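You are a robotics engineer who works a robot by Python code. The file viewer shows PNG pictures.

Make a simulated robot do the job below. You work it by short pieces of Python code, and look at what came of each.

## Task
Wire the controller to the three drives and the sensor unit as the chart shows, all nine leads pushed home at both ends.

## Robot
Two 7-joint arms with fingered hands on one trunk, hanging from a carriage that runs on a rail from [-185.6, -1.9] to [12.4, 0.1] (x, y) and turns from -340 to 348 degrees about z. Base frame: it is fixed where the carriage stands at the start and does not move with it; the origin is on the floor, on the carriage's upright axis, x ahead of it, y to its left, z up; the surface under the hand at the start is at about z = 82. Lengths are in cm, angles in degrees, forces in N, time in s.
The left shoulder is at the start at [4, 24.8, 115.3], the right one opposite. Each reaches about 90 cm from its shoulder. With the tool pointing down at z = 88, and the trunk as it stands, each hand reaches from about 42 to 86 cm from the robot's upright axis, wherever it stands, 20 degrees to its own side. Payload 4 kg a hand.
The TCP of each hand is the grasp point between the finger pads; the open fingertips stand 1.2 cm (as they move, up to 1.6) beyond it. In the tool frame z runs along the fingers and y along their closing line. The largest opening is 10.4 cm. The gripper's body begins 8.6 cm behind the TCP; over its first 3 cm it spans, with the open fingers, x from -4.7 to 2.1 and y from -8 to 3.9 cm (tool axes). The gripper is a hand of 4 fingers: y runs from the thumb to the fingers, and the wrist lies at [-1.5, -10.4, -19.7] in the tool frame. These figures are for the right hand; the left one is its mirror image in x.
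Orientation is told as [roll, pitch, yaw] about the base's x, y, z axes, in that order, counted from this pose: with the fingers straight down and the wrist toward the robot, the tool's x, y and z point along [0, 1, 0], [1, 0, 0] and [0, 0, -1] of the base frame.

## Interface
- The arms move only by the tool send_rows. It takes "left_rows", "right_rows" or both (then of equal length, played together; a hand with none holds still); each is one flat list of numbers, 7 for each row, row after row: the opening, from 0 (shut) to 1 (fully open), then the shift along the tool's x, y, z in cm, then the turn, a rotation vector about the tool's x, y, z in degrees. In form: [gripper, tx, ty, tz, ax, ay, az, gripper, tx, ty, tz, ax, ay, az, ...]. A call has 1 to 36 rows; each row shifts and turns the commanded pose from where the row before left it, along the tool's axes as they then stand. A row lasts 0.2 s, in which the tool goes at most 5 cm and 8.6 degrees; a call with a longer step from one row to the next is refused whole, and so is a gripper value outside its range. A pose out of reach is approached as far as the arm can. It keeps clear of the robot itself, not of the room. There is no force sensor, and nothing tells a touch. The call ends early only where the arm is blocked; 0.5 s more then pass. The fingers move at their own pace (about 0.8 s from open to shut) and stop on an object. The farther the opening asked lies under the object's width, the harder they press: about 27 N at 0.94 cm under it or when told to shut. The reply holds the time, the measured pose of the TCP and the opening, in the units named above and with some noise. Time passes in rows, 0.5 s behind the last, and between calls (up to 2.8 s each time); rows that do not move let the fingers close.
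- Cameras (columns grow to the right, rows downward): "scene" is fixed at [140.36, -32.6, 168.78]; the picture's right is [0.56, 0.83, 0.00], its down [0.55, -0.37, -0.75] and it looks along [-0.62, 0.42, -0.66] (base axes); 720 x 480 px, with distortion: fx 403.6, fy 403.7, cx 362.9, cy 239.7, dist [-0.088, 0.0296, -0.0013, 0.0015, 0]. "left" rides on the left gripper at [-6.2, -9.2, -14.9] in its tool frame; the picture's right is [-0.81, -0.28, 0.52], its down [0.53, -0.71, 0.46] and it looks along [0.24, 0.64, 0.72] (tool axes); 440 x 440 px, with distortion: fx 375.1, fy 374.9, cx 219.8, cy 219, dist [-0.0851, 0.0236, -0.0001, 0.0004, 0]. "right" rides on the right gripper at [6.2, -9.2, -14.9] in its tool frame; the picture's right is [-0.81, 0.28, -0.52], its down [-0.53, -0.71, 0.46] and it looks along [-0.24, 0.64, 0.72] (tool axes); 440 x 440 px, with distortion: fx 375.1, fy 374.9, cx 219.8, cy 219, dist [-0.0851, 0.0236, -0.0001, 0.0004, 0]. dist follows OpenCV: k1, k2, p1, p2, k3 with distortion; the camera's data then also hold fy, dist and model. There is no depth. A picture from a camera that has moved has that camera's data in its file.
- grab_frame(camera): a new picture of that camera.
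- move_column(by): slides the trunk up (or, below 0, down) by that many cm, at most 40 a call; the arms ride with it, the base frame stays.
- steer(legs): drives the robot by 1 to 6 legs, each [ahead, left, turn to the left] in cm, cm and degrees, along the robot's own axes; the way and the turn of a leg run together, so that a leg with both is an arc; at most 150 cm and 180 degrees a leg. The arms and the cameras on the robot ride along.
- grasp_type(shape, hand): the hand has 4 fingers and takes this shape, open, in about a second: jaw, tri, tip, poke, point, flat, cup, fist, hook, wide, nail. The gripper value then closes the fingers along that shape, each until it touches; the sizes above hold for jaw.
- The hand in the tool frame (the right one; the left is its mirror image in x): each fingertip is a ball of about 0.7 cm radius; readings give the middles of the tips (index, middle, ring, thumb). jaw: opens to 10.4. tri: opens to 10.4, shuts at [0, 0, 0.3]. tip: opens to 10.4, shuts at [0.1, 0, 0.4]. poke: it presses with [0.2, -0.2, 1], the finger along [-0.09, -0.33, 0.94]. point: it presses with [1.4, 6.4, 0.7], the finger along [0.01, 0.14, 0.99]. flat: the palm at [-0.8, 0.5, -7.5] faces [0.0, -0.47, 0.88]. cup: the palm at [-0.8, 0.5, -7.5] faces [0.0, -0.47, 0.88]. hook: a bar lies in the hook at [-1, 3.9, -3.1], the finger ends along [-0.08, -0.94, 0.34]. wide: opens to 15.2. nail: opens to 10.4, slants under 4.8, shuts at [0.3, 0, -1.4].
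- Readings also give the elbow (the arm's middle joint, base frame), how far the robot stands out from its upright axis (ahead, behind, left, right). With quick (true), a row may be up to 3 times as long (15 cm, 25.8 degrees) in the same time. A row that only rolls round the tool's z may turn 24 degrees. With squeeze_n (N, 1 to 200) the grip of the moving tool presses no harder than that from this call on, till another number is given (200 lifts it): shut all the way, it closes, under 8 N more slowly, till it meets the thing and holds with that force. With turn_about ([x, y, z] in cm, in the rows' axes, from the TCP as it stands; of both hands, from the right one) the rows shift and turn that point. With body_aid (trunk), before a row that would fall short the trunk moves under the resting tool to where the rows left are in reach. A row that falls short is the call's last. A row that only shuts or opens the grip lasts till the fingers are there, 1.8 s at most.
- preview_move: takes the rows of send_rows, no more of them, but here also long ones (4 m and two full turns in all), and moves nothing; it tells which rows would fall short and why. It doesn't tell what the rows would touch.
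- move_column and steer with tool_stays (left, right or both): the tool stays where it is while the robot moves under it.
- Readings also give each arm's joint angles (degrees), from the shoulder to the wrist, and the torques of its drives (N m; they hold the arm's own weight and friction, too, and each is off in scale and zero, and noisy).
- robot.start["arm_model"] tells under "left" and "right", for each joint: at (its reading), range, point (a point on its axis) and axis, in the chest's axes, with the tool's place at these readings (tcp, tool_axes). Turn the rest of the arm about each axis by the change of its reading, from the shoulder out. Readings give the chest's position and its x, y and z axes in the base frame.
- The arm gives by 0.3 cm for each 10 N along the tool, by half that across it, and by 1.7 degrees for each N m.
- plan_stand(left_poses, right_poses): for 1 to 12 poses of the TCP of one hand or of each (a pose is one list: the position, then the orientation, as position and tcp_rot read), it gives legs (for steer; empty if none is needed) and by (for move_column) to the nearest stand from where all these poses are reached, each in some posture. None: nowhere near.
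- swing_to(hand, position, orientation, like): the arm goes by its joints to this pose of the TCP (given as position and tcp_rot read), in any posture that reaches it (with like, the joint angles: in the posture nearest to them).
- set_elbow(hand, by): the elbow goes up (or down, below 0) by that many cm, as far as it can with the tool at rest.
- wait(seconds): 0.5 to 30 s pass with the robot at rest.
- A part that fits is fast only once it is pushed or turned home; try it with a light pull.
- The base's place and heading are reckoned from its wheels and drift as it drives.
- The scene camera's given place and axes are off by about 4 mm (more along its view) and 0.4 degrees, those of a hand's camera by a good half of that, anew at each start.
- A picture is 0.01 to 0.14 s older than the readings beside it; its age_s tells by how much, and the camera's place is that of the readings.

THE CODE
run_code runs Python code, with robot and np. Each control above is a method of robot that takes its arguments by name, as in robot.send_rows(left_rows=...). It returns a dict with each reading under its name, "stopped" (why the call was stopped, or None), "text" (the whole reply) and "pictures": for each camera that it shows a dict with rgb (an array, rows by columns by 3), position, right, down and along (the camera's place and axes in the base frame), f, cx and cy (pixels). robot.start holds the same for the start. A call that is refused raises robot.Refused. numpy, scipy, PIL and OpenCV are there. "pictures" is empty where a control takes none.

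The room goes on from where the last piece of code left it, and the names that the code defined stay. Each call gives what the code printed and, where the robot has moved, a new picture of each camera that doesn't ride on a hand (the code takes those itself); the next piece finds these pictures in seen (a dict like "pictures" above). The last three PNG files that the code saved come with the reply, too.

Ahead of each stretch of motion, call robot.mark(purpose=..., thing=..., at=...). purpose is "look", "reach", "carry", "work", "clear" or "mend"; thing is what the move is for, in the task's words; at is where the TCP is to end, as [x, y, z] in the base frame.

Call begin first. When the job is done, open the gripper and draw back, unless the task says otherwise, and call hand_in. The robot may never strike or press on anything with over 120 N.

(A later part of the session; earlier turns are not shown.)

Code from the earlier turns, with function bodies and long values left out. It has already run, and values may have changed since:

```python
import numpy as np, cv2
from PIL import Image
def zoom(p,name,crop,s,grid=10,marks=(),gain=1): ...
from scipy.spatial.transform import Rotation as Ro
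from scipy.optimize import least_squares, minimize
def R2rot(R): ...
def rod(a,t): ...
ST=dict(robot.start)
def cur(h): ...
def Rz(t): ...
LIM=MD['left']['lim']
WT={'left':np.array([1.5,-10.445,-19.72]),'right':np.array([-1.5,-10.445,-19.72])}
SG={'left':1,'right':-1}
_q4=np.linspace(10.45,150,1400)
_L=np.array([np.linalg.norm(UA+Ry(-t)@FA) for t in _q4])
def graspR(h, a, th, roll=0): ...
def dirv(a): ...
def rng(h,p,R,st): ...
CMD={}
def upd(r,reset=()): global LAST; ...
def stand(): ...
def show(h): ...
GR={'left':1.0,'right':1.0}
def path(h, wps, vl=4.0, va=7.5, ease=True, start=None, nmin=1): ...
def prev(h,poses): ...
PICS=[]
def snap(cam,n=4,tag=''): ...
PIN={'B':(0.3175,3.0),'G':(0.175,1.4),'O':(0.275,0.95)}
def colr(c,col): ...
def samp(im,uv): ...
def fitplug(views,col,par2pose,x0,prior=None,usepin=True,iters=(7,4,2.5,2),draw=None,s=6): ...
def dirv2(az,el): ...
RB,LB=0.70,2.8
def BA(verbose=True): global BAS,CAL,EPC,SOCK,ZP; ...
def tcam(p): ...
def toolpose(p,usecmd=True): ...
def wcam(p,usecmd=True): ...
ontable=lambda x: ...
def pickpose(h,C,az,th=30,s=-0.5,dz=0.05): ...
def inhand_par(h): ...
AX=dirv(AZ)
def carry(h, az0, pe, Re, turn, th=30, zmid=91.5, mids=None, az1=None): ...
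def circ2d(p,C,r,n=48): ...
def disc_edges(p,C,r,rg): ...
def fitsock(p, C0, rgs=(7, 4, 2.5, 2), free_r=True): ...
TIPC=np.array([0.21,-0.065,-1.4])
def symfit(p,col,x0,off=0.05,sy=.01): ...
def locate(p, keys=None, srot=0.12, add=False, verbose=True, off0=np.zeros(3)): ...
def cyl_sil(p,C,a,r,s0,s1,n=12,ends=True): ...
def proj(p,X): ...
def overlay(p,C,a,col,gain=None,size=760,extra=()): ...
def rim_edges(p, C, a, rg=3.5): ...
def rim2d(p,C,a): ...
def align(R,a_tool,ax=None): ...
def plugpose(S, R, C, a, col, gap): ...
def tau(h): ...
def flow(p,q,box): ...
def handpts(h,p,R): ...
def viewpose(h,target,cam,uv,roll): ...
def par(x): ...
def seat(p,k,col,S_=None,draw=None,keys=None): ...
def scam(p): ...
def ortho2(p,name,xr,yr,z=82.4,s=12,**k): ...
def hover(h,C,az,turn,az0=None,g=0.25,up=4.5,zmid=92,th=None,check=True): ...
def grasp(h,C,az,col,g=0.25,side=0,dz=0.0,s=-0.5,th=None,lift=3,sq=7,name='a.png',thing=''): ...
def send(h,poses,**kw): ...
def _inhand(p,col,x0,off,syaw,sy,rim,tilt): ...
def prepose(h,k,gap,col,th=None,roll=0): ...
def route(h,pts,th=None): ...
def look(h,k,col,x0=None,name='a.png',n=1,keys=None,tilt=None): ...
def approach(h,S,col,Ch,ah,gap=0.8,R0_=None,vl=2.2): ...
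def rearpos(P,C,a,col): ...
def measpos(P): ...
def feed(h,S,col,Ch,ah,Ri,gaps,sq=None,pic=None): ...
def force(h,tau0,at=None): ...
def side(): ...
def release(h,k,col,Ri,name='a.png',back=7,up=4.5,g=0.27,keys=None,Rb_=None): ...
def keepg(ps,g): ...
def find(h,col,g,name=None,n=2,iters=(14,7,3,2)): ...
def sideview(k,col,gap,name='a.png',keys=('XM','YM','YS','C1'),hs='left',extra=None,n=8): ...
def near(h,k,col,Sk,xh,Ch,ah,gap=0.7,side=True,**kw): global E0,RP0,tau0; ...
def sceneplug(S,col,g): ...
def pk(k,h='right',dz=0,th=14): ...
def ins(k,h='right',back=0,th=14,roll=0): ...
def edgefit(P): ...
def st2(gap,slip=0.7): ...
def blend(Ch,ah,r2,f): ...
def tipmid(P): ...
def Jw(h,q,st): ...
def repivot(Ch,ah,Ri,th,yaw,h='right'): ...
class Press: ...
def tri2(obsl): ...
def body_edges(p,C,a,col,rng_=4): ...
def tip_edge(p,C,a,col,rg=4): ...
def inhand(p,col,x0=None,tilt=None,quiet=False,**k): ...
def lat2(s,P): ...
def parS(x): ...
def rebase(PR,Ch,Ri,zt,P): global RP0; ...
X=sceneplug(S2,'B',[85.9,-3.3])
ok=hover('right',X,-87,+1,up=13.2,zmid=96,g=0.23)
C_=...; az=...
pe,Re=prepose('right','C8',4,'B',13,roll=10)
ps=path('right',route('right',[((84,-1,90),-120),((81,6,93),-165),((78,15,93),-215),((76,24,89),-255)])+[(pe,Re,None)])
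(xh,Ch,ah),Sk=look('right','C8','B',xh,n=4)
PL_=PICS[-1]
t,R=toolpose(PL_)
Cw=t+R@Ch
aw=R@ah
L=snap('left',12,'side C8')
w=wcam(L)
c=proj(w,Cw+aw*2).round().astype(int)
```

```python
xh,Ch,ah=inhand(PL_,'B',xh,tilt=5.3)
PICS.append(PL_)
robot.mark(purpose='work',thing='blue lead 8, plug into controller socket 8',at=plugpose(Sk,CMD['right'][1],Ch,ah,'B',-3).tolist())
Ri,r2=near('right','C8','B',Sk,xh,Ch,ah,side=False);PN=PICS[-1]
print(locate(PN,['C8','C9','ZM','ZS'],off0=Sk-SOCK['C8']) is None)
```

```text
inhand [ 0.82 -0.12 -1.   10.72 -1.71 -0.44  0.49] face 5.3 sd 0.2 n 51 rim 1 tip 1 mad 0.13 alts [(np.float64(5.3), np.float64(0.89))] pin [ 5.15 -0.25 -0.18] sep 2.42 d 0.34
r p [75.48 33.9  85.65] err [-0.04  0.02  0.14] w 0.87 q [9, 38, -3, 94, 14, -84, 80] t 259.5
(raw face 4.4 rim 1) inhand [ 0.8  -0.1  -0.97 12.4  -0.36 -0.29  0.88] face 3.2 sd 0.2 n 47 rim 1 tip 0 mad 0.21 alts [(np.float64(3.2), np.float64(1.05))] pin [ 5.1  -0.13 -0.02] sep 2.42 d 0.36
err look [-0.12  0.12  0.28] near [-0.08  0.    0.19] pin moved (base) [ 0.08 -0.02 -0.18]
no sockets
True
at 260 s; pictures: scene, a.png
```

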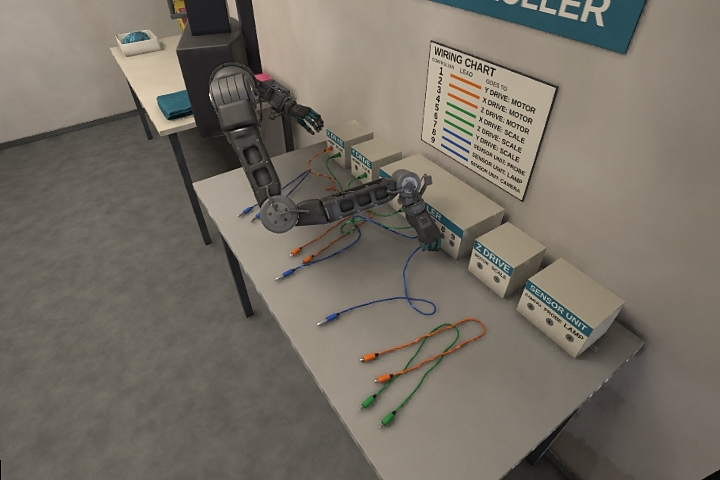

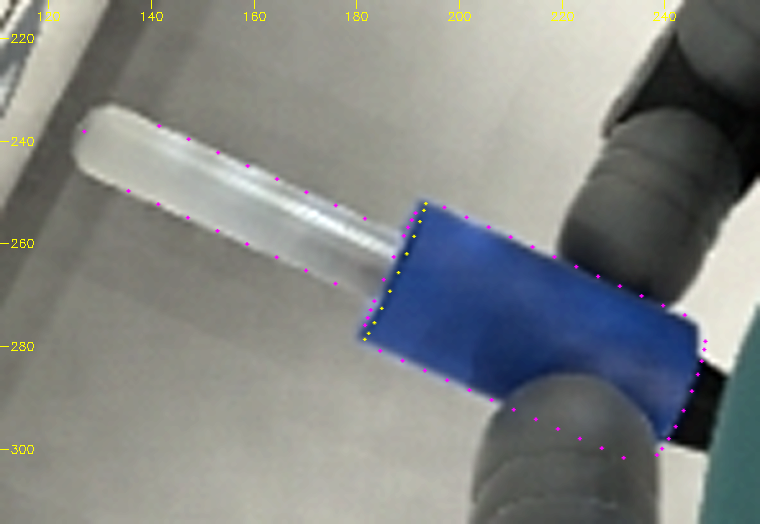

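```python
o0=np.array([-.03,0,.1])
d,F=feed('right',Sk+o0,'B',Ch,ah,Ri,(0.4,0.05,-0.3,-0.65,-1.0),pic='a.png')
PR=Press('right','B',Sk,Ch,ah,Ri,PL_,-1.0);PR.o=o0;PR.e=PR.lat(PICS[-1]);print(PR.e)
def frontpos(P,C,a,col):
    q=tcam(P);im=q['rgb'].astype(float);v=q['position']-C;w=v-(v@a)*a;w/=np.linalg.norm(w);u=np.cross(a,w);ss=np.arange(-1.6,.6,.02);out=[]
    for t in np.radians([-55,-45,45,55]):
        k=colr(samp(im,proj(q,C+(LB/2+ss)[:,None]*a+.66*(np.cos(t)*w+np.sin(t)*u))),col);j=np.where(k>.5*k.max())[0]
        if k.max()>.1: out.append(ss[j.max()])
    return np.median(out) if out else np.nan
FP0=frontpos(PN,Ch,ah,'B');print(FP0,frontpos(PICS[-1],Ch,ah,'B'))
```

```text
r p [75.59 35.58 85.67] err [ 0.12 -0.    0.06] w 0.87 q [12, 36, -5, 91, 13, -84, 80] t 261.0
force [-0.6 -1.   1. ] cmd depth 1.00 lag -0.10 shift 0.00 -> depth 0.90 of 3.00
[ 0.09  0.   -0.24]
0.02000000000000135 -0.009999999999998677
at 261 s; pictures: scene, a.png
```

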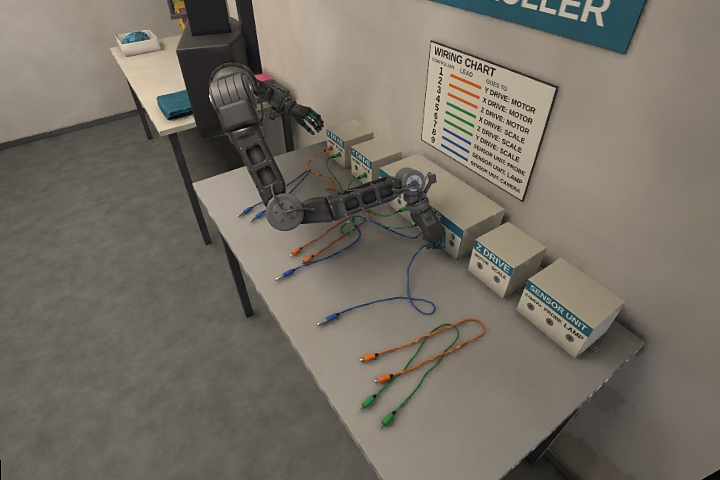

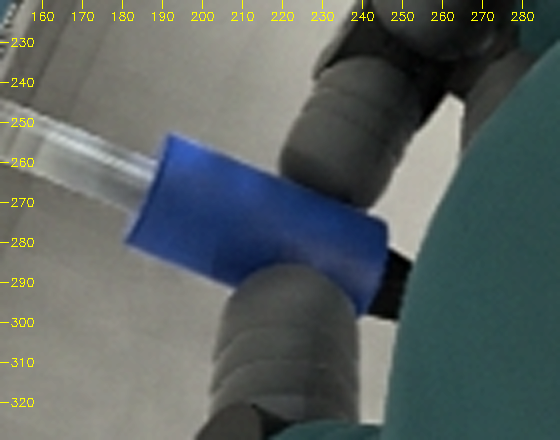

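```python
def firm(PR):
    p,R=CMD[PR.h];send(PR.h,[(p,R,0)],squeeze_n=200);P=snap(PR.h,1,'firm');PR.e=PR.lat(P);print('firm',PR.e,P['tips'][[0,3]].ravel())
firm(PR)
PR.go(-4.1,np.array([-.1,0,.24])-PR.e,n=5);print('front',frontpos(PICS[-1],PR.Ch,PR.ah,'B'))
```

```text
r p [75.59 35.58 85.67] err [ 0.12 -0.    0.06] w 0.86 q [12, 36, -5, 91, 13, -84, 80] t 261.6
firm [ 0.12  0.   -0.19] [ 0.35  0.98 -1.43  0.35 -1.36 -1.54]
r p [75.28 37.91 85.77] err [ 0.05 -0.77 -0.27] w 0.6 q [18, 34, -8, 86, 11, -85, 80] t 263.1
force [  1.9 -11.8  -4. ] cmd 4.10 lag -0.81 sh -0.30 -> depth 2.99 of 3.00 lateral [ 0.02  0.   -0.05] sep 2.17
front nan
at 263 s; pictures: scene, a.png
```

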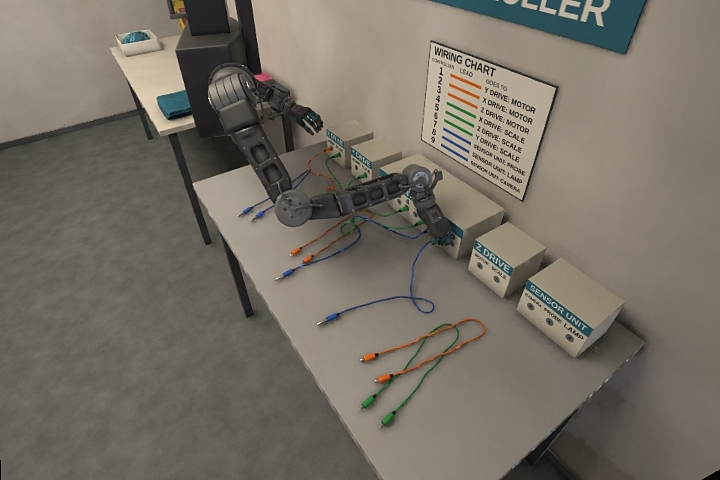

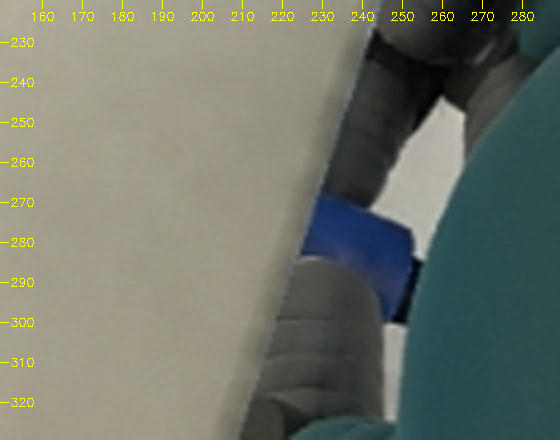

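```python
PR.more(0.4,0.35,n=1,pic=None);PR.pull()
```

```text
r p [75.44 38.06 85.87] err [ 0.27 -1.02 -0.31] w 0.59 q [18, 34, -8, 86, 11, -85, 80] t 263.7
force [  2.  -16.9  -4.2] cmd 4.50 lag -1.13 sh -0.39 -> depth 2.98 of 3.00 lateral [-0.01  0.   -0.14] sep 2.18
r p [75.23 37.71 85.92] err [-0.1   0.46  0.08] w 0.55 q [16, 34, -7, 88, 12, -84, 79] t 264.6
force [ 3.4  7.4 -5.4] cmd 2.67 lag 0.39 sh -0.07 -> depth 2.99 of 3.00 lateral [-0.05  0.    0.03] sep 2.13
at 265 s; pictures: scene, a.png
```

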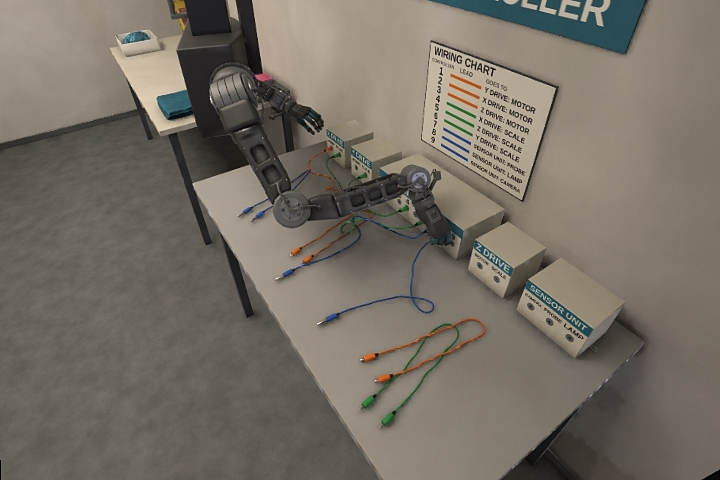

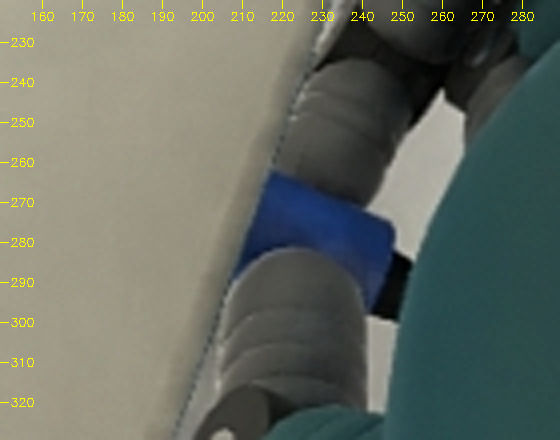

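```python
P=release('right','C8','B',PR.Ri,g=0.17,back=7,up=5.5)
S2=snap('scene',20,'after C8');X=sceneplug(S2,'B',[80.9,-3.3]);zoom(S2,'b.png',(160,0,300,170),6,grid=10,gain=2.2)
print(LAST['text'][-330:])
```

```text
r p [75.29 30.67 91.22] err [-0.04 -0.04 -0.12] w 1.79 q [-7, 41, 6, 112, 9, -79, 86] t 266.7
seat C8 gap -0.07 [ 3.69  6.34 -0.   -0.01] n 44 mad 0.32 mean -0.07
scene [80.79 -3.14 82.56]
_elbow: [57.17, -11.13, 103.02]
right joints allow a turn about the tool's z of: [90.0, -70.0]
trunk travel left (down, up): [-40.0, 36.3]
robot x, y, heading: [11.84, 0.1, 70.4]
stands out: [51.8, 18.0, 60.4, 55.4]
chest position: [12.11, 0.09, 127.71]
chest axes: [[0.3343, 0.9425, 0.0], [-0.9425, 0.3343, 0.0], [0.0, 0.0, 1.0]]
at 267 s; pictures: scene, a.png, b.png
```

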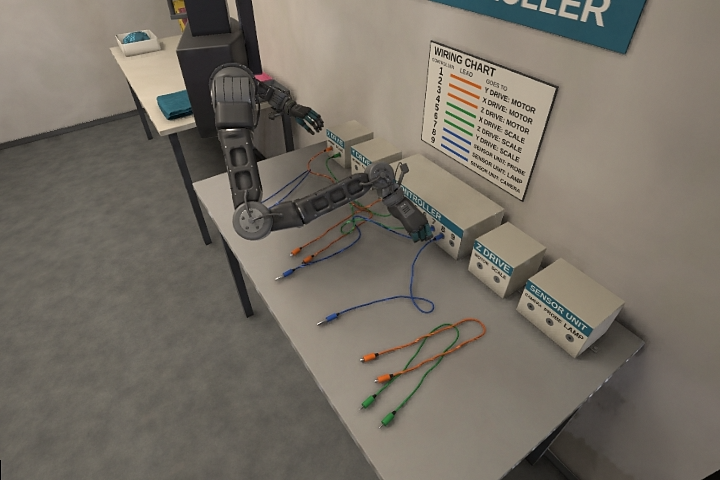

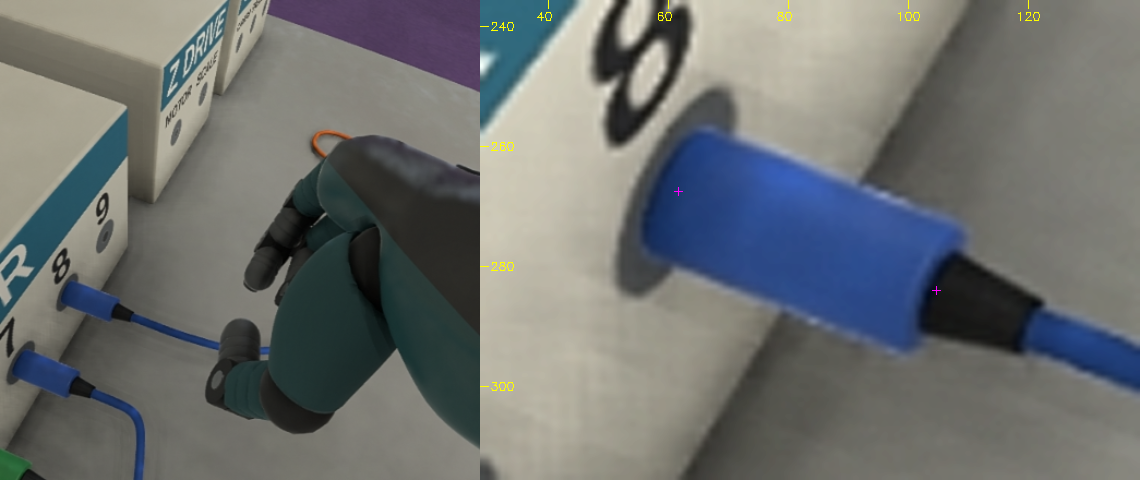

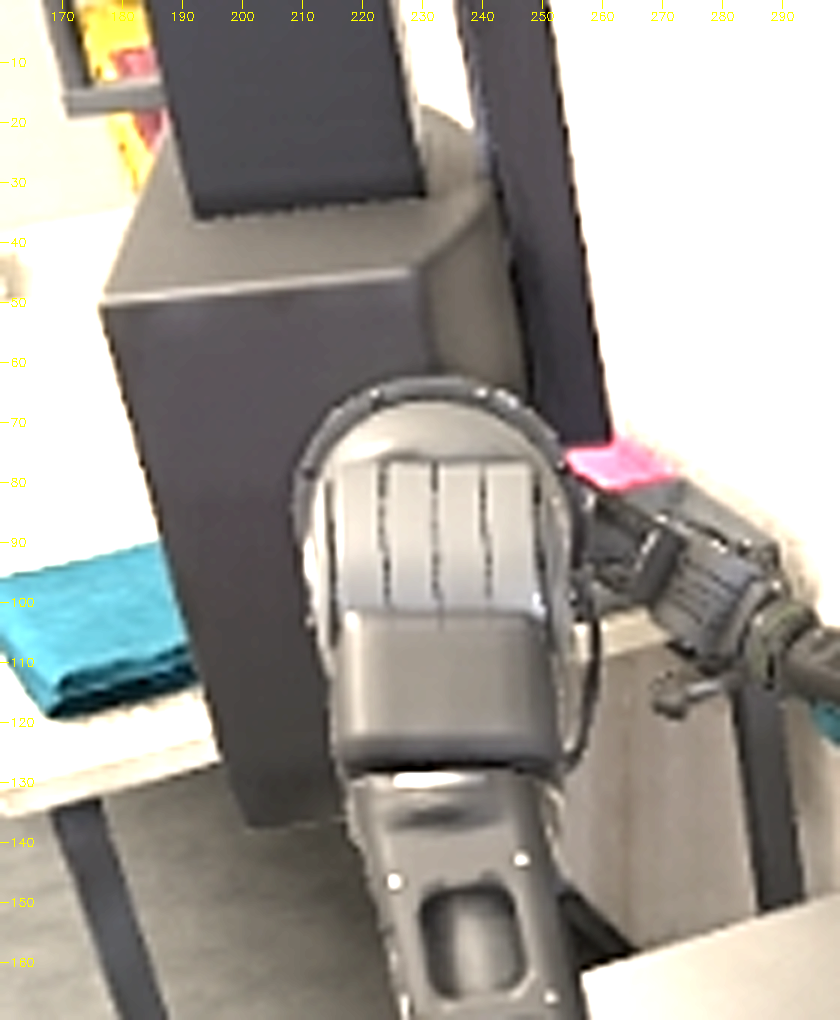

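```python
ss=[(i,q) for i,q in enumerate(PICS) if q['cam']=='scene'];print([(i,np.round(q['stand'],1).tolist()) for i,q in ss])
def tpt(q,v): st=q['stand'];return Rz(st[2])@np.array(v,float)+[st[0],st[1],st[3]]
seen_=set();ims=[]
for i,q in ss[::-1]:
    k=tuple(np.round(np.array(q['stand'])/[5,5,5,5]).astype(int))
    if k in seen_: continue
    seen_.add(k);sc=scam(q);pts=[tpt(q,(a,b,c)) for a in(-9.4,9.4) for b in(-15,15) for c in(-15,15)];uv=proj(sc,np.array(pts));c=proj(sc,tpt(q,(0,0,-8))).round().astype(int)
    x0=int(np.clip(c[0]-60,0,600));y0=int(np.clip(c[1]-60,0,360));im=zoom(q,None,(x0,y0,x0+120,y0+120),5,grid=10,gain=2,marks=uv);cv2.putText(im,str(i),(20,590),0,.8,(255,0,0),2);ims.append(im)
while len(ims)%3: ims.append(ims[0]*0)
Image.fromarray(np.vstack([np.hstack(ims[i:i+3]) for i in range(0,len(ims),3)])).save('a.png')
```

```text
[(2, [0.1, 0.1, 0.0, 132.2]), (3, [-0.0, 0.0, 0.0, 146.2]), (8, [-9.9, -0.2, 70.5, 146.1]), (12, [-10.0, -0.2, 70.5, 146.1]), (14, [-9.9, -0.2, 70.5, 146.1]), (16, [-10.0, -0.2, 70.5, 146.1]), (21, [-10.0, -0.1, 70.5, 146.1]), (22, [-10.0, -0.1, 70.5, 146.1]), (24, [-10.1, -0.2, 70.5, 146.0]), (29, [-10.1, -0.2, 70.5, 146.0]), (42, [-10.0, -0.2, 70.5, 146.0]), (48, [-10.0, -0.2, 70.5, 146.0]), (60, [-10.0, -0.0, 70.5, 146.1]), (79, [-10.0, -0.1, 70.5, 146.1]), (90, [-10.0, -0.2, 70.5, 146.2]), (100, [12.0, 0.1, 70.5, 138.1]), (113, [12.1, -0.0, 70.5, 138.0]), (114, [12.1, -0.0, 70.5, 138.0]), (128, [12.1, 0.1, 70.5, 138.1]), (135, [12.1, 0.1, 70.5, 138.0]), (154, [12.0, 0.0, 70.5, 138.1]), (167, [12.1, 0.1, 70.5, 127.7])]
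at 267 s; pictures: a.png
```

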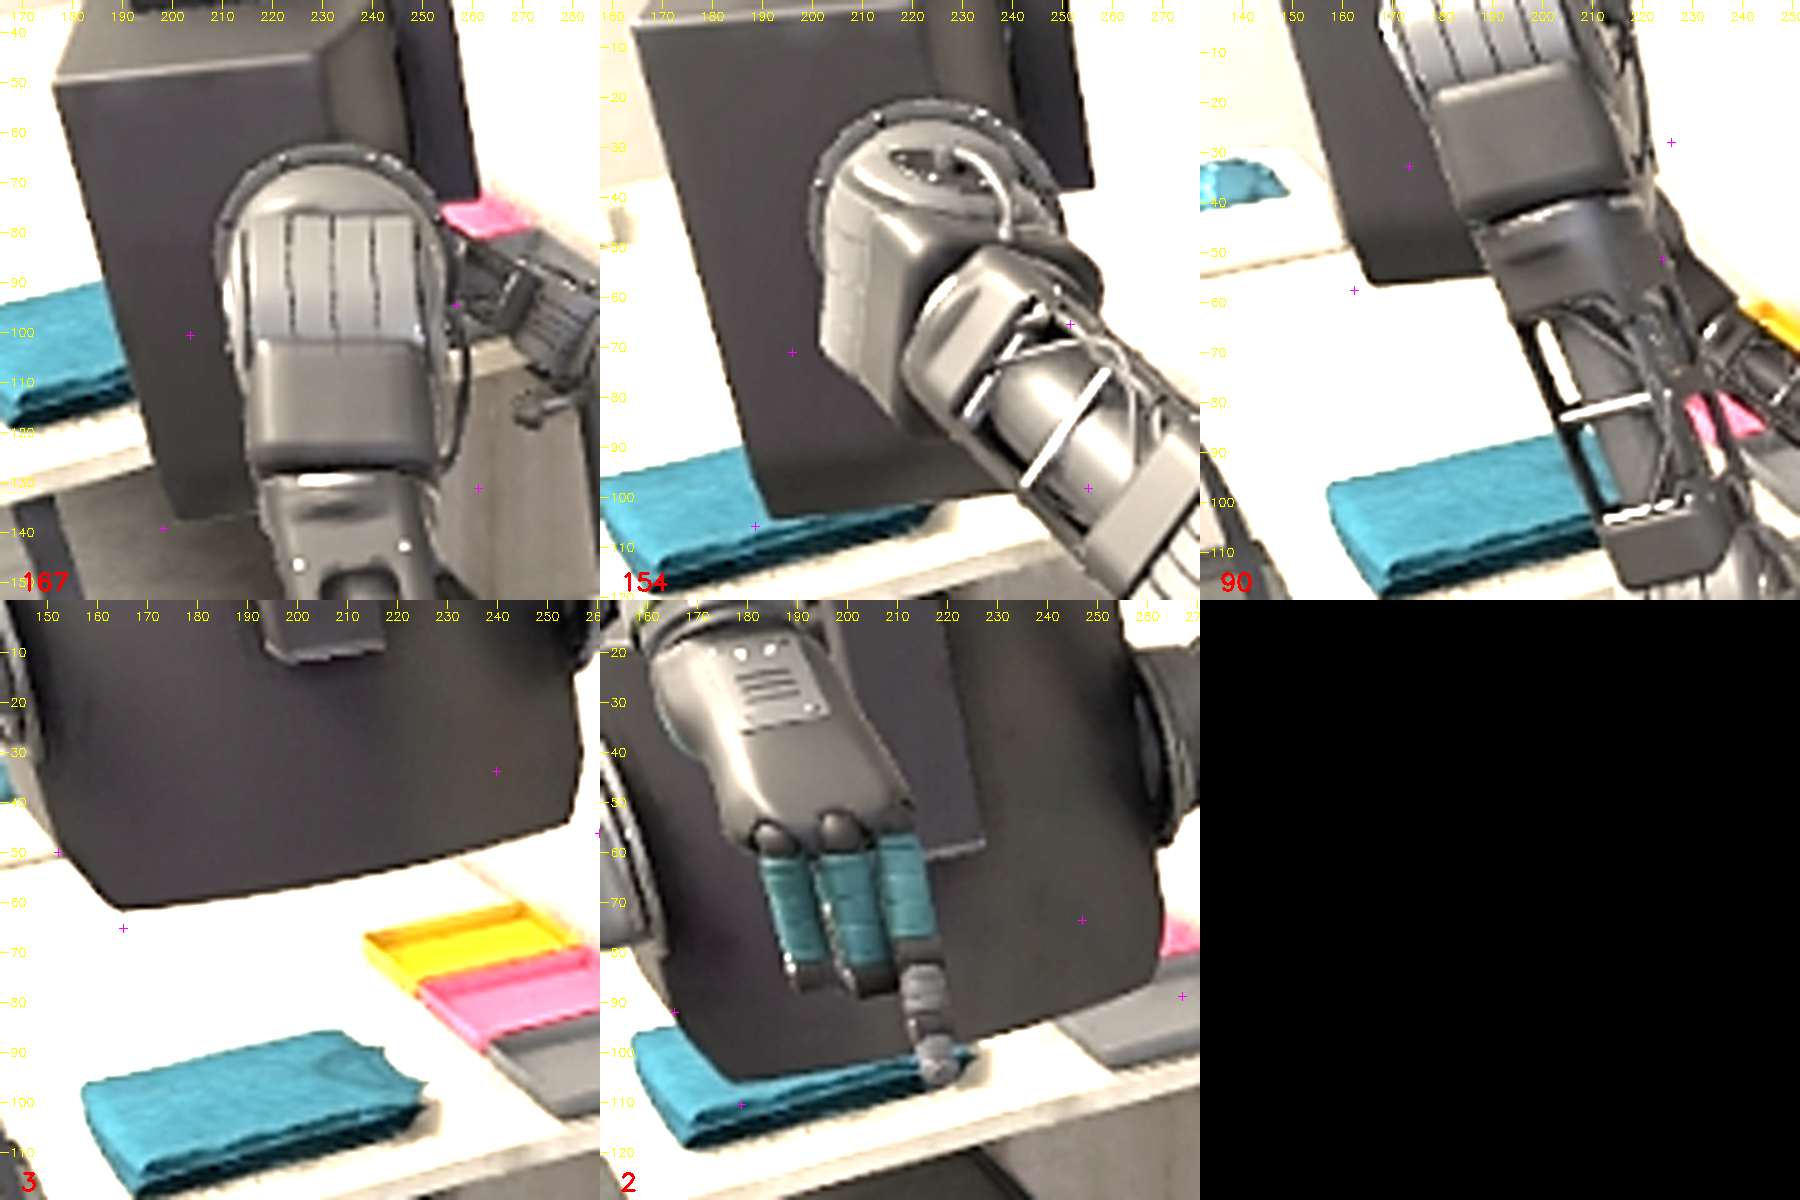

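```python
O=[(167,(200.5,137.6)),(154,(191.8,104.2)),(90,(165.3,56.6))]
r=least_squares(lambda v:np.concatenate([proj(scam(PICS[i]),tpt(PICS[i],v))-uv for i,uv in O]),[-9,-15,-15]);print(r.x,r.fun,np.sqrt(np.diag(np.linalg.inv(r.jac.T@r.jac)))*.5)
O2=[(3,(164.5,61.7)),(2,(177,106))]
def rs(v): return np.concatenate([proj(scam(PICS[i]),tpt(PICS[i],v[:3]))-uv for i,uv in O]+[proj(scam(PICS[i]),tpt(PICS[i],[v[3],v[1],v[2]]))-uv for i,uv in O2])
r=least_squares(rs,[-9,-15,-15,9]);print(r.x,r.fun,np.sqrt(np.diag(np.linalg.inv(r.jac.T@r.jac)))*.5)
print(SOCK['LAM'],SOCK['PRO'],SOCK['CAM'],WT,_L[0],_q4[0],LIM.tolist())
m=robot.start['arm_model']['right'];print(m['slides'],m['point'],m['axis'],m['at'],m['tcp'])
```

```text
[ -8.69 -13.91 -15.09] [ 0.35 -0.12 -0.28  0.1  -0.06  0.02] [0.2  1.01 0.39]
[ -8.57 -14.54 -14.87   6.02] [ 0.43  0.12 -0.24  0.19 -0.15 -0.13 -0.4  -0.31  0.52  0.16] [0.09 0.14 0.11 0.51]
[121.93  40.31  86.75] [115.91  40.26  86.75] [109.86  40.2   86.75] {'left': array([  1.5 , -10.45, -19.72]), 'right': array([ -1.5 , -10.45, -19.72])} 67.88594263322419 10.45 [[-66.0, 170.0], [-23.0, 147.0], [-147.0, 147.0], [2.0, 144.0], [-164.0, 164.0], [-115.0, 115.0], [-172.0, 172.0]]
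[False, False, False, False, False, False, False] [[4.0, -17.65, 0.0], [4.0, -24.83, 0.0], [11.87, -30.34, 1.55], [31.5, -40.94, 6.79], [38.56, -34.31, 13.29], [48.25, -16.56, 26.04], [51.56, -16.56, 21.65]] [[0.0, -1.0, 0.0], [0.1924, 0.0, -0.9813], [0.8086, -0.5666, 0.1586], [-0.4199, -0.3669, 0.8301], [0.4052, 0.7426, 0.5332], [-0.6031, 0.6555, -0.4546], [0.6021, 0.0002, -0.7984]] [101.1, 34.51, -63.56, 90.49, -111.39, 100.47, -130.96] [58.7, -15.06, 6.32]
at 267 s; pictures: none, as the robot has not moved
```

```python
ims=[]
for i,q in enumerate(PICS[:34]):
    if q['cam']=='right':
        print(i,q['tag'],'tcp',np.round(q['tcp'][0],1),'tips',q['tips'][[0,3]].ravel())
        if q['tips'][0,2]>-.3:
            im=zoom(q,None,(130,170,330,370),2.2,grid=0,gain=1.5);cv2.putText(im,str(i),(5,20),0,.7,(255,0,0),2);ims.append(im)
while len(ims)%4: ims.append(ims[0]*0)
Image.fromarray(np.vstack([np.hstack(ims[i:i+4]) for i in range(0,len(ims),4)])).save('a.png')
```

```text
0 start high tcp [ 58.6 -15.  138.6] tips [-0.02  5.8   0.15 -0.05 -5.87  0.24]
5 off table tcp [ 19.9 -33.8  94. ] tips [-0.02  5.8   0.15 -0.02 -5.98  0.22]
6 over GA1 tcp [28.5  7.4 94. ] tips [-0.02  5.8   0.15 -0.02 -5.98  0.22]
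7 near GA1 tcp [29.4  3.7 86.9] tips [ 0.    2.85  0.37 -0.05 -3.02  0.32]
9 around GA1 tcp [29.7  3.7 83. ] tips [ 0.09  1.11  0.17  0.23 -1.46  0.1 ]
10 grip GA1 tcp [29.7  3.8 83.1] tips [ 0.24  0.86  0.21  0.22 -1.15  0.17]
11 lift GA1 tcp [29.5  3.6 86. ] tips [ 0.13  1.03  0.32  0.14 -1.17  0.25]
13 far XS tcp [15.3 29.  88.1] tips [ 0.53 -1.15 -0.28 -0.77  0.76 -0.3 ]
15 nail over GA2 tcp [35.1  3.8 85.5] tips [ 0.2   1.96 -1.3   0.22 -2.09 -1.46]
17 around GA2 tcp [34.9  3.5 81.3] tips [ 0.17  2.08 -1.44  0.22 -2.09 -1.46]
18 grip GA2 tcp [35.   3.6 81.3] tips [ 0.29  1.33 -1.34  0.3  -1.59 -1.48]
19 lift GA2 tcp [35.   3.1 84.2] tips [ 0.33  1.1  -1.35  0.35 -1.48 -1.56]
20 mid tcp [28.2 16.5 91. ] tips [ 0.43  0.99 -1.29  0.35 -1.48 -1.56]
23 far XS 2 tcp [15.4 29.3 85.7] tips [ 0.43  0.99 -1.29  0.18 -1.45 -1.4 ]
25 far XS 3 tcp [15.4 29.3 85.7] tips [ 0.43  0.99 -1.29  0.18 -1.45 -1.4 ]
26 far XS 3 tcp [15.4 29.3 85.7] tips [ 0.43  0.99 -1.29  0.18 -1.45 -1.4 ]
27 near XS tcp [15.5 34.9 85.6] tips [ 0.43  0.99 -1.29  0.27 -1.38 -1.46]
28 in XS tcp [15.5 35.8 85.7] tips [ 0.43  0.99 -1.29  0.19 -1.31 -1.46]
31 near XS 3 tcp [15.4 34.6 85.9] tips [ 0.36  1.   -1.31  0.33 -1.38 -1.52]
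33 near XS 4 tcp [15.4 35.6 86. ] tips [ 0.36  1.   -1.31  0.33 -1.38 -1.52]
at 267 s; pictures: a.png
```

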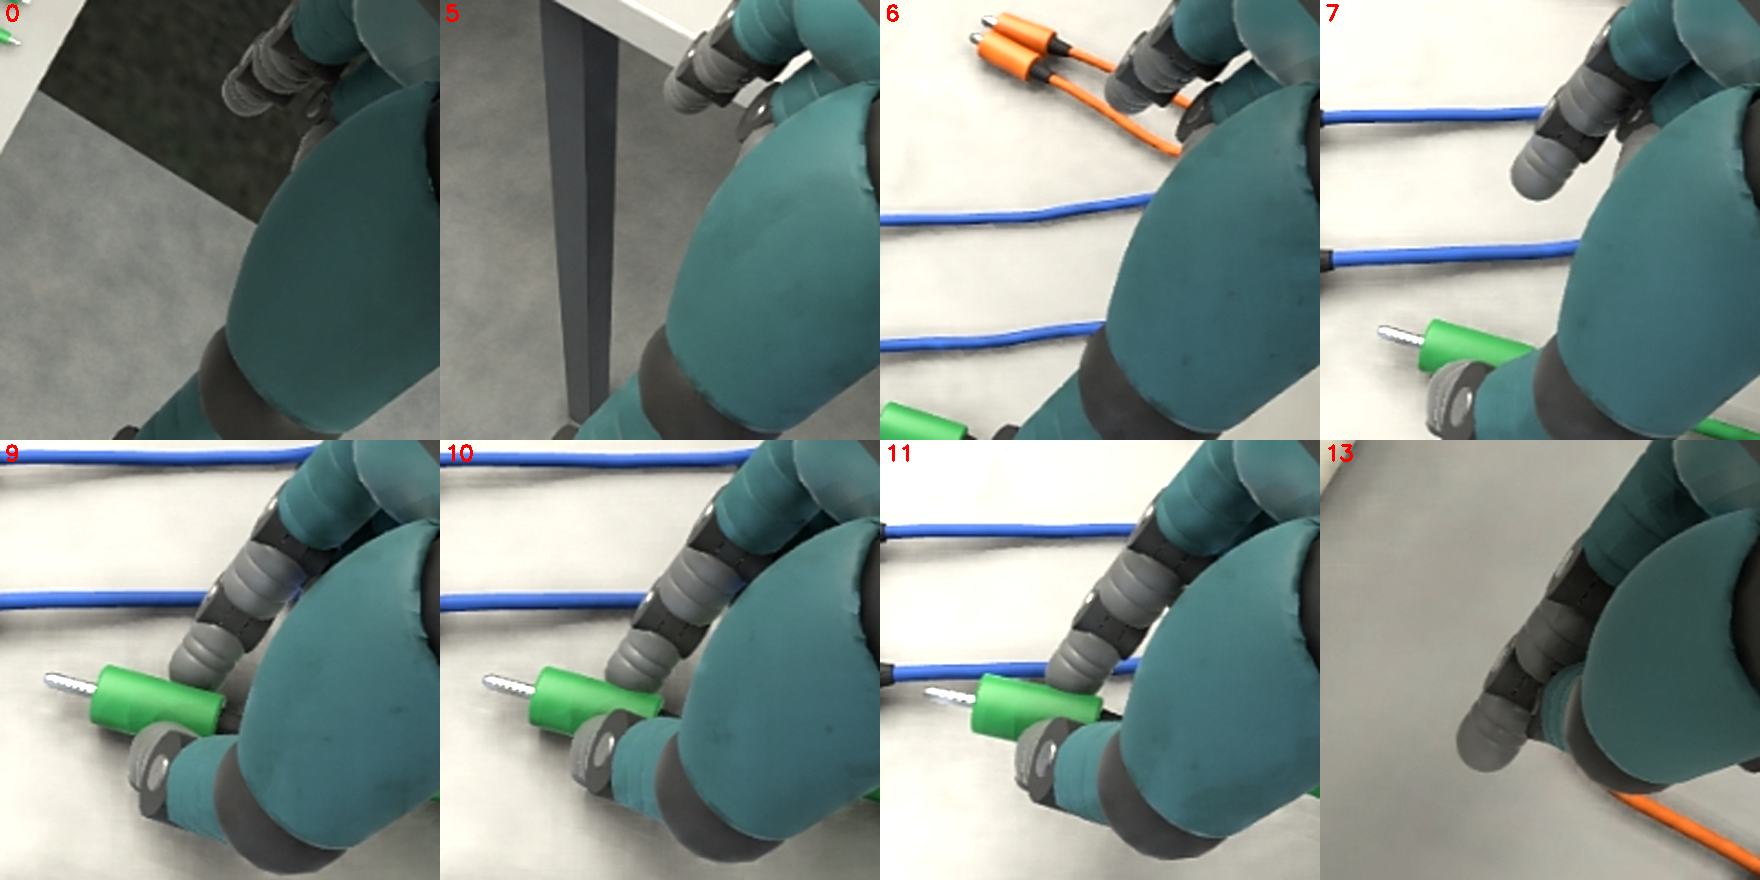

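```python
TIPN=TIPC.copy();TIPT=np.array([0.17,-0.1,0.22])
robot.mark(purpose='reach',thing='blue lead 8, second plug',at=[X[0],X[1],83.1])
upd(robot.grasp_type(shape='tip',hand='right'));GR['right']=1.0;TIPC=TIPT;print(cur('right')[0]-CMD['right'][0],ST['right_fingertips'])
ok=hover('right',X,-86,+1,up=3.3,zmid=94,g=0.25,th=19)
if ok: C_,az,n=find('right','B',[X[0],X[1],-86],'b.png',n=4);print(ST['right_fingertips'],stand())
```

```text
[-0.05 -0.02 -0.15] [[0.04, 5.77, 0.21], [-0.9, -0.46, -4.72], [-2.55, -0.73, -5.62], [0.12, -5.74, 0.28]]
preview: 26 every row is in reach
r p [80.67 -2.38 85.87] err [ 0.03  0.04 -0.14] w 2.52 q [-19, 74, 0, 67, 96, -106, -133] t 273.2
plug [ 80.59  -3.15 -90.91] n 39 mad 0.14 mean -0.06
[[-0.05, 2.06, 0.4], [-0.9, -0.46, -4.72], [-2.45, -0.72, -5.5], [0.0, -2.13, 0.32]] (12.12, 0.09, np.float64(70.46334506187162), 127.93)
at 273 s; pictures: scene, b.png
```

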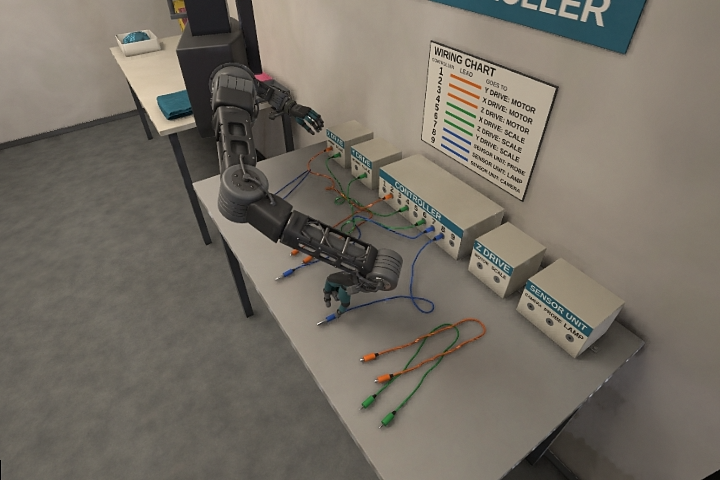

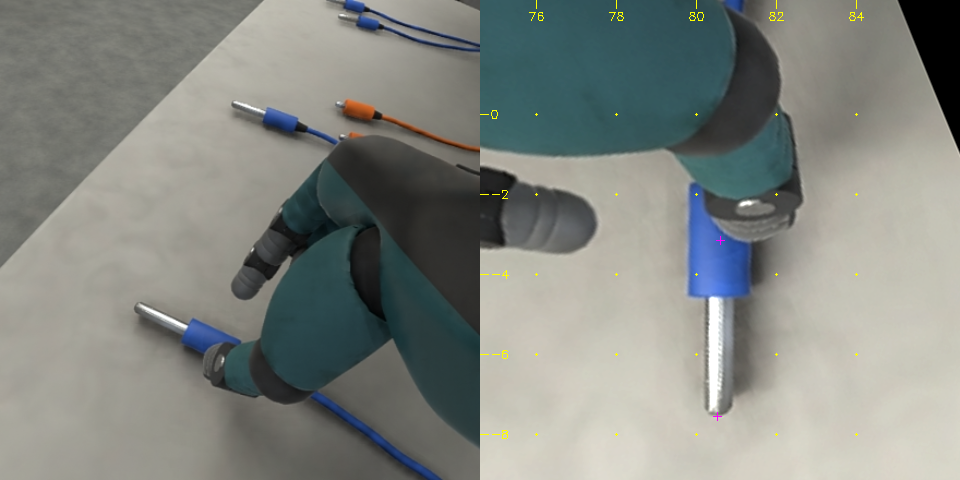

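```python
TIPC=TIPT=np.array([0.05,-0.05,0.36])
pp,Rg=pickpose('right',C_,az,th=19,s=-.85,dz=0.3)
send('right',path('right',[(pp+[0,0,1.6],Rg,.22),(pp,Rg,.22)],vl=1.6))
P=snap('right',6,'around BC1');t,R=toolpose(P,False);tw=t+P['tips'][[0,3]]@R.T;print('tips',tw,'plug',C_,P['tips'][[0,3]].ravel())
w=wcam(P,False);x,C2,a2,info=fitplug([w],'B',ontable,[C_[0],C_[1],az],iters=(7,3,2));print(x,info)
Image.fromarray(overlay(w,C2,a2,'B')).save('a.png')
```

```text
r p [80.59 -2.03 83.31] err [0.03 0.1  0.13] w 2.22 q [-11, 70, -5, 61, 93, -105, -131] t 274.2
tips [[78.71 -2.07 82.89]
 [82.59 -2.2  82.97]] plug [80.59 -3.15 82.56] [-0.06  1.87  0.37  0.04 -2.01  0.31]
[ 80.56  -3.13 -90.48] n 52 mad 0.16 mean -0.01
at 274 s; pictures: scene, a.png
```

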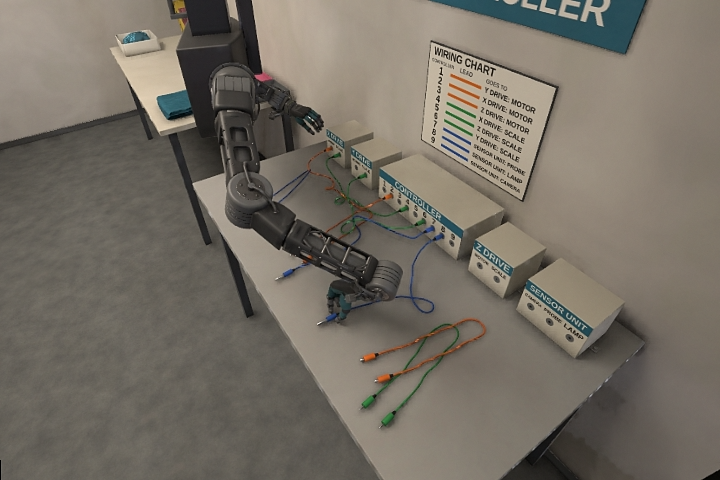

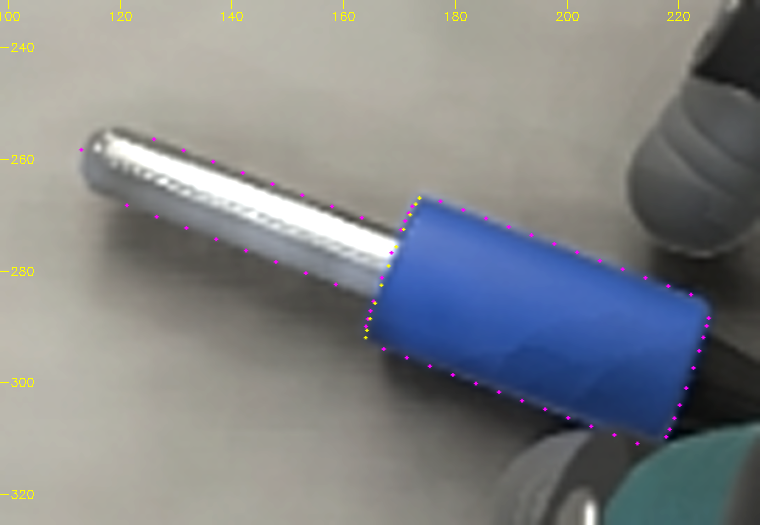

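```python
pp=pp+[0,-.15,-.12]
send('right',[(pp,Rg,.22),(pp,Rg,0)],squeeze_n=4);print(ST['right_fingertips'])
P=snap('right',2,'grip BC1');r=inhand(P,'B',[0.8,0,0.9,19,0],tilt=-1)
robot.mark(purpose='carry',thing='blue lead 8, second plug to SENSOR UNIT LAMP',at=[121.9,36,86.8])
send('right',path('right',[(pp+[0,0,3],Rg,0)],vl=1.0))
P=snap('right',2,'lift');xh,Ch,ah=inhand(P,'B',r[0]);print(P['tips'][[0,3]].ravel())
Image.fromarray(np.hstack([cv2.resize(P['rgb'],(532,532)),cv2.resize(overlay(tcam(P),Ch,ah,'B'),(760,532))])).save('a.png')
```

```text
r p [80.77 -2.2  83.25] err [0.21 0.08 0.19] w 0.76 q [-11, 70, -5, 61, 93, -105, -131] t 275.5
[[0.08, 0.89, 0.39], [-0.93, -0.37, -4.93], [-2.58, -0.62, -5.71], [0.02, -1.52, 0.47]]
inhand [ 0.77 -0.22  0.97 15.99 -1.21 -0.26 -0.3 ] face -1.0 sd 0.2 n 44 rim 0 tip 1 mad 0.13 alts [(np.float64(-1.0), np.float64(0.9))] pin [ 5.   -0.32  2.18] sep 2.41 d 0.32
r p [80.66 -2.29 86.07] err [ 0.1  -0.01  0.01] w 0.68 q [-19, 74, 0, 66, 99, -105, -129] t 276.9
(raw face -3.7 rim 0) inhand [ 0.7  -0.11  1.   19.06 -0.81 -0.28  0.15] face -3.7 sd 0.2 n 50 rim 0 tip 1 mad 0.09 alts [(np.float64(-3.7), np.float64(0.39))] pin [ 4.86 -0.17  2.44] sep 2.40 d 0.40
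[ 0.09  0.99  0.41 -0.04 -1.41  0.27]
at 277 s; pictures: scene, a.png
```

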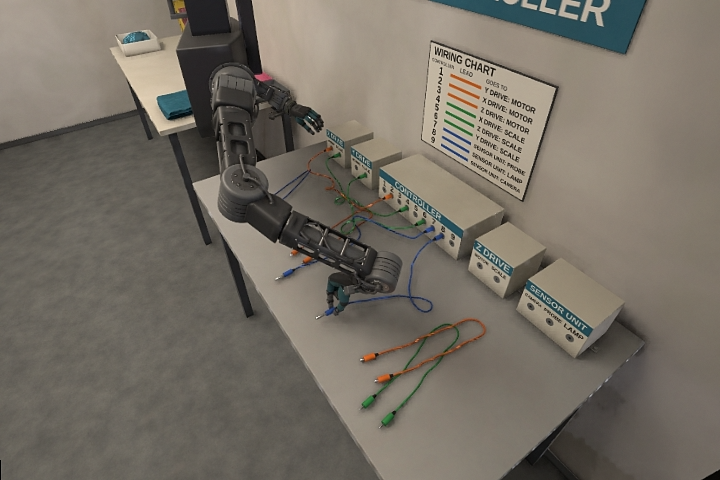

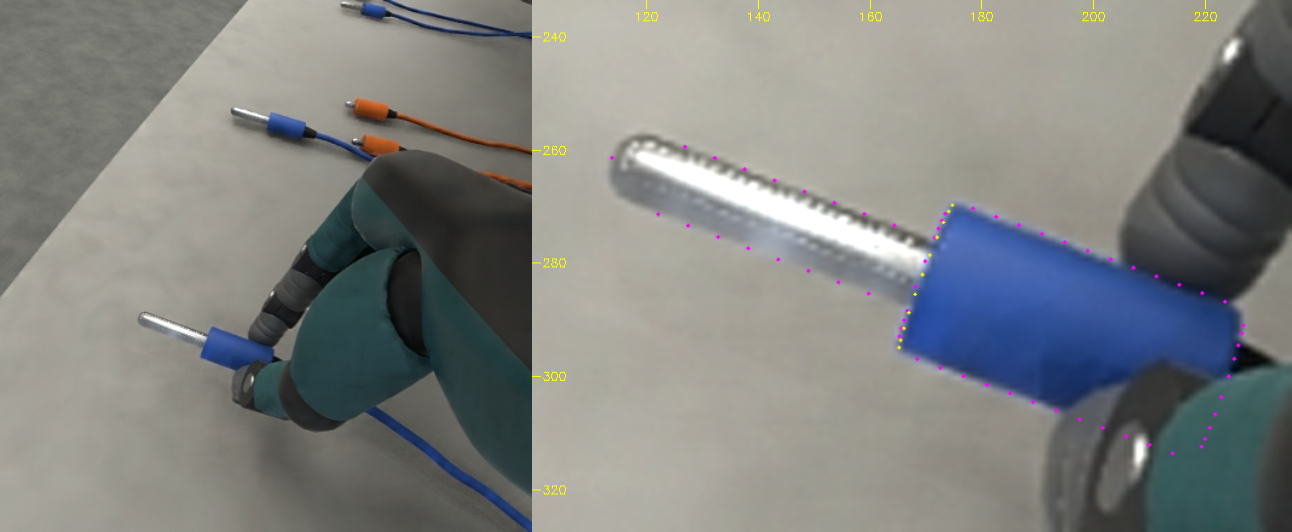

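```python
def shoulder(h,st): return Rz(st[2])@np.array([4,SG[h]*24.83,0])+[st[0],st[1],st[3]]
def lampose(S,Ch,ah,az,el,d,st,h='right',col='B',roll=None):
    a=dirv2(az,el);tip=S+AX*(d if d<0 else d/2)+a*(0 if d<0 else d/2);Sh=shoulder(h,st)
    R0=Ro.align_vectors([a,[0,0,1]],[ah,[0,1,0]],weights=[1e5,1])[0].as_matrix()
    def f(r):
        R=rod(a,np.radians(r))@R0;p=tip-R@(Ch+ah*(LB/2+PIN[col][1]));return np.linalg.norm(p+R@WT[h]-Sh),p,R
    rs=np.arange(0,70,.5);r=rs[np.argmin([f(r)[0] for r in rs])] if roll is None else roll;L,p,R=f(r);return p,R,L-_L[0],r
for st in [(12.1,.09,98.75,100),(12.1,.09,98.75,99.3),(12.6,.09,98.75,100)]:
    print(st)
    for az_,el,d in [(90.5,0,-4),(84,-2,-4),(84,-2,0),(84,-2,.6),(84,-2,1.0),(81,-2,.7),(87,-1,1.2)]:
        p,R,ex,r=lampose(SOCK['LAM'],Ch,ah,az_,el,d,st);print('  ',az_,d,'p',p,'rot',np.round(R2rot(R),1),'excess %.2f roll %.1f'%(ex,r))
p,R,ex,r=lampose(SOCK['LAM'],Ch,ah,84,-2,1.0,(12.1,.09,98.75,100));print(np.round(handpts('right',p,R),1))
pW=np.array([103,20,92.5]);RW=R
Ra=graspR('right',dirv(-135),19);Rb=graspR('right',dirv(-185),19);Rc=graspR('right',dirv(-235),19,-22)
ps=path('right',[(np.array([81,-1,90.]),Ra,None),(np.array([85,4,92.]),Rb,None),(np.array([93,12,93.]),Rc,None),(pW,RW,None)]);prev('right',ps)
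for st in [(12.1,.09,70.5,127.9),(12.1,.09,98.75,127.9),(12.1,.09,98.75,114),(12.1,.09,98.75,100)]: print(rng('right',pW,RW,st),'  left',rng('left',*cur('left'),st))
```

```text
(12.1, 0.09, 98.75, 100)
   90.5 -4 p [121.51  30.92  87.26] rot [ 20.1 -52.5  -0.8] excess -0.65 roll 37.5
   84 -4 p [120.9   31.03  87.45] rot [ 16.8 -53.   -4.7] excess -1.37 roll 37.0
   84 0 p [120.86  35.03  87.45] rot [ 16.8 -53.   -4.7] excess -0.22 roll 37.0
   84 0.6 p [120.89  35.63  87.44] rot [ 16.8 -53.   -4.7] excess 0.00 roll 37.0
   84 1.0 p [120.91  36.03  87.43] rot [ 16.8 -53.   -4.7] excess 0.15 roll 37.0
   81 0.7 p [120.64  35.79  87.44] rot [ 16.8 -52.5  -7.7] excess -0.03 roll 37.5
   87 1.2 p [121.17  36.17  87.35] rot [ 18.5 -52.5  -3. ] excess 0.38 roll 37.5
(12.1, 0.09, 98.75, 99.3)
   90.5 -4 p [121.51  30.92  87.26] rot [ 20.1 -52.5  -0.8] excess -0.75 roll 37.5
   84 -4 p [120.9   31.03  87.45] rot [ 16.8 -53.   -4.7] excess -1.47 roll 37.0
   84 0 p [120.86  35.03  87.44] rot [ 16.8 -53.5  -4.7] excess -0.32 roll 36.5
   84 0.6 p [120.88  35.63  87.43] rot [ 16.8 -53.5  -4.7] excess -0.10 roll 36.5
   84 1.0 p [120.9   36.03  87.43] rot [ 16.8 -53.5  -4.7] excess 0.05 roll 36.5
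   81 0.7 p [120.64  35.79  87.44] rot [ 16.8 -53.   -7.7] excess -0.13 roll 37.0
   87 1.2 p [121.16  36.17  87.34] rot [ 18.5 -53.   -3. ] excess 0.28 roll 37.0
(12.6, 0.09, 98.75, 100)
   90.5 -4 p [121.51  30.92  87.27] rot [ 20.1 -52.   -0.8] excess -1.13 roll 38.0
   84 -4 p [120.9   31.03  87.45] rot [ 16.8 -52.5  -4.7] excess -1.84 roll 37.5
   84 0 p [120.86  35.03  87.45] rot [ 16.8 -53.   -4.7] excess -0.69 roll 37.0
   84 0.6 p [120.89  35.63  87.44] rot [ 16.8 -53.   -4.7] excess -0.47 roll 37.0
   84 1.0 p [120.91  36.03  87.43] rot [ 16.8 -53.   -4.7] excess -0.31 roll 37.0
   81 0.7 p [120.64  35.79  87.44] rot [ 16.8 -52.5  -7.7] excess -0.49 roll 37.5
   87 1.2 p [121.17  36.17  87.35] rot [ 18.5 -52.5  -3. ] excess -0.09 roll 37.5
[[123.5  36.1  89.2]
 [119.9  36.4  84.5]
 [123.5  33.3  89.1]
 [120.4  37.2  94.1]
 [121.5  30.3  92.9]
 [113.8  37.8  85.4]
 [108.3  34.2  86.8]
 [115.1  35.6  96.7]
 [116.1  29.   95.5]
 [109.   29.6  86. ]
 [102.7  39.1  89.7]
 [ 99.8  40.   89.7]
 [ 99.4  30.6  90.2]]
preview: 28 every row is in reach
 - m 58 psi  30 J5  -66 J6  -38 J7  112 | + m 53 psi  20 J5  108 J6   32 J7  -70 |   left  - m 22 psi  15 J5   93 J6  -77 J7 -101 | + m 22 psi  15 J5  -86 J6   77 J7   78 |
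 - m 40 psi  15 J5  -73 J6  -20 J7  112 | + m 40 psi  15 J5  106 J6   20 J7  -67 |   left  - m 36 psi  15 J5   85 J6  -75 J7  -94 | + m 36 psi  15 J5  -94 J6   75 J7   85 |
 - m 37 psi -70 J5   32 J6  -35 J7  -67 | + m 17 psi -85 J5 -146 J6   41 J7   98 |   left  - m 19 psi  55 J5  108 J6  -46 J7  -76 | + m 19 psi  55 J5  -71 J6   46 J7  103 |
 - m 39 psi-150 J5    6 J6  -54 J7 -126 | + m -6 psi-100 J5 -170 J6   49 J7  100 |   left  - m 12 psi  75 J5  129 J6  -35 J7  -66 | + m 12 psi  75 J5  -50 J6   35 J7  113 |
at 277 s; pictures: scene
```

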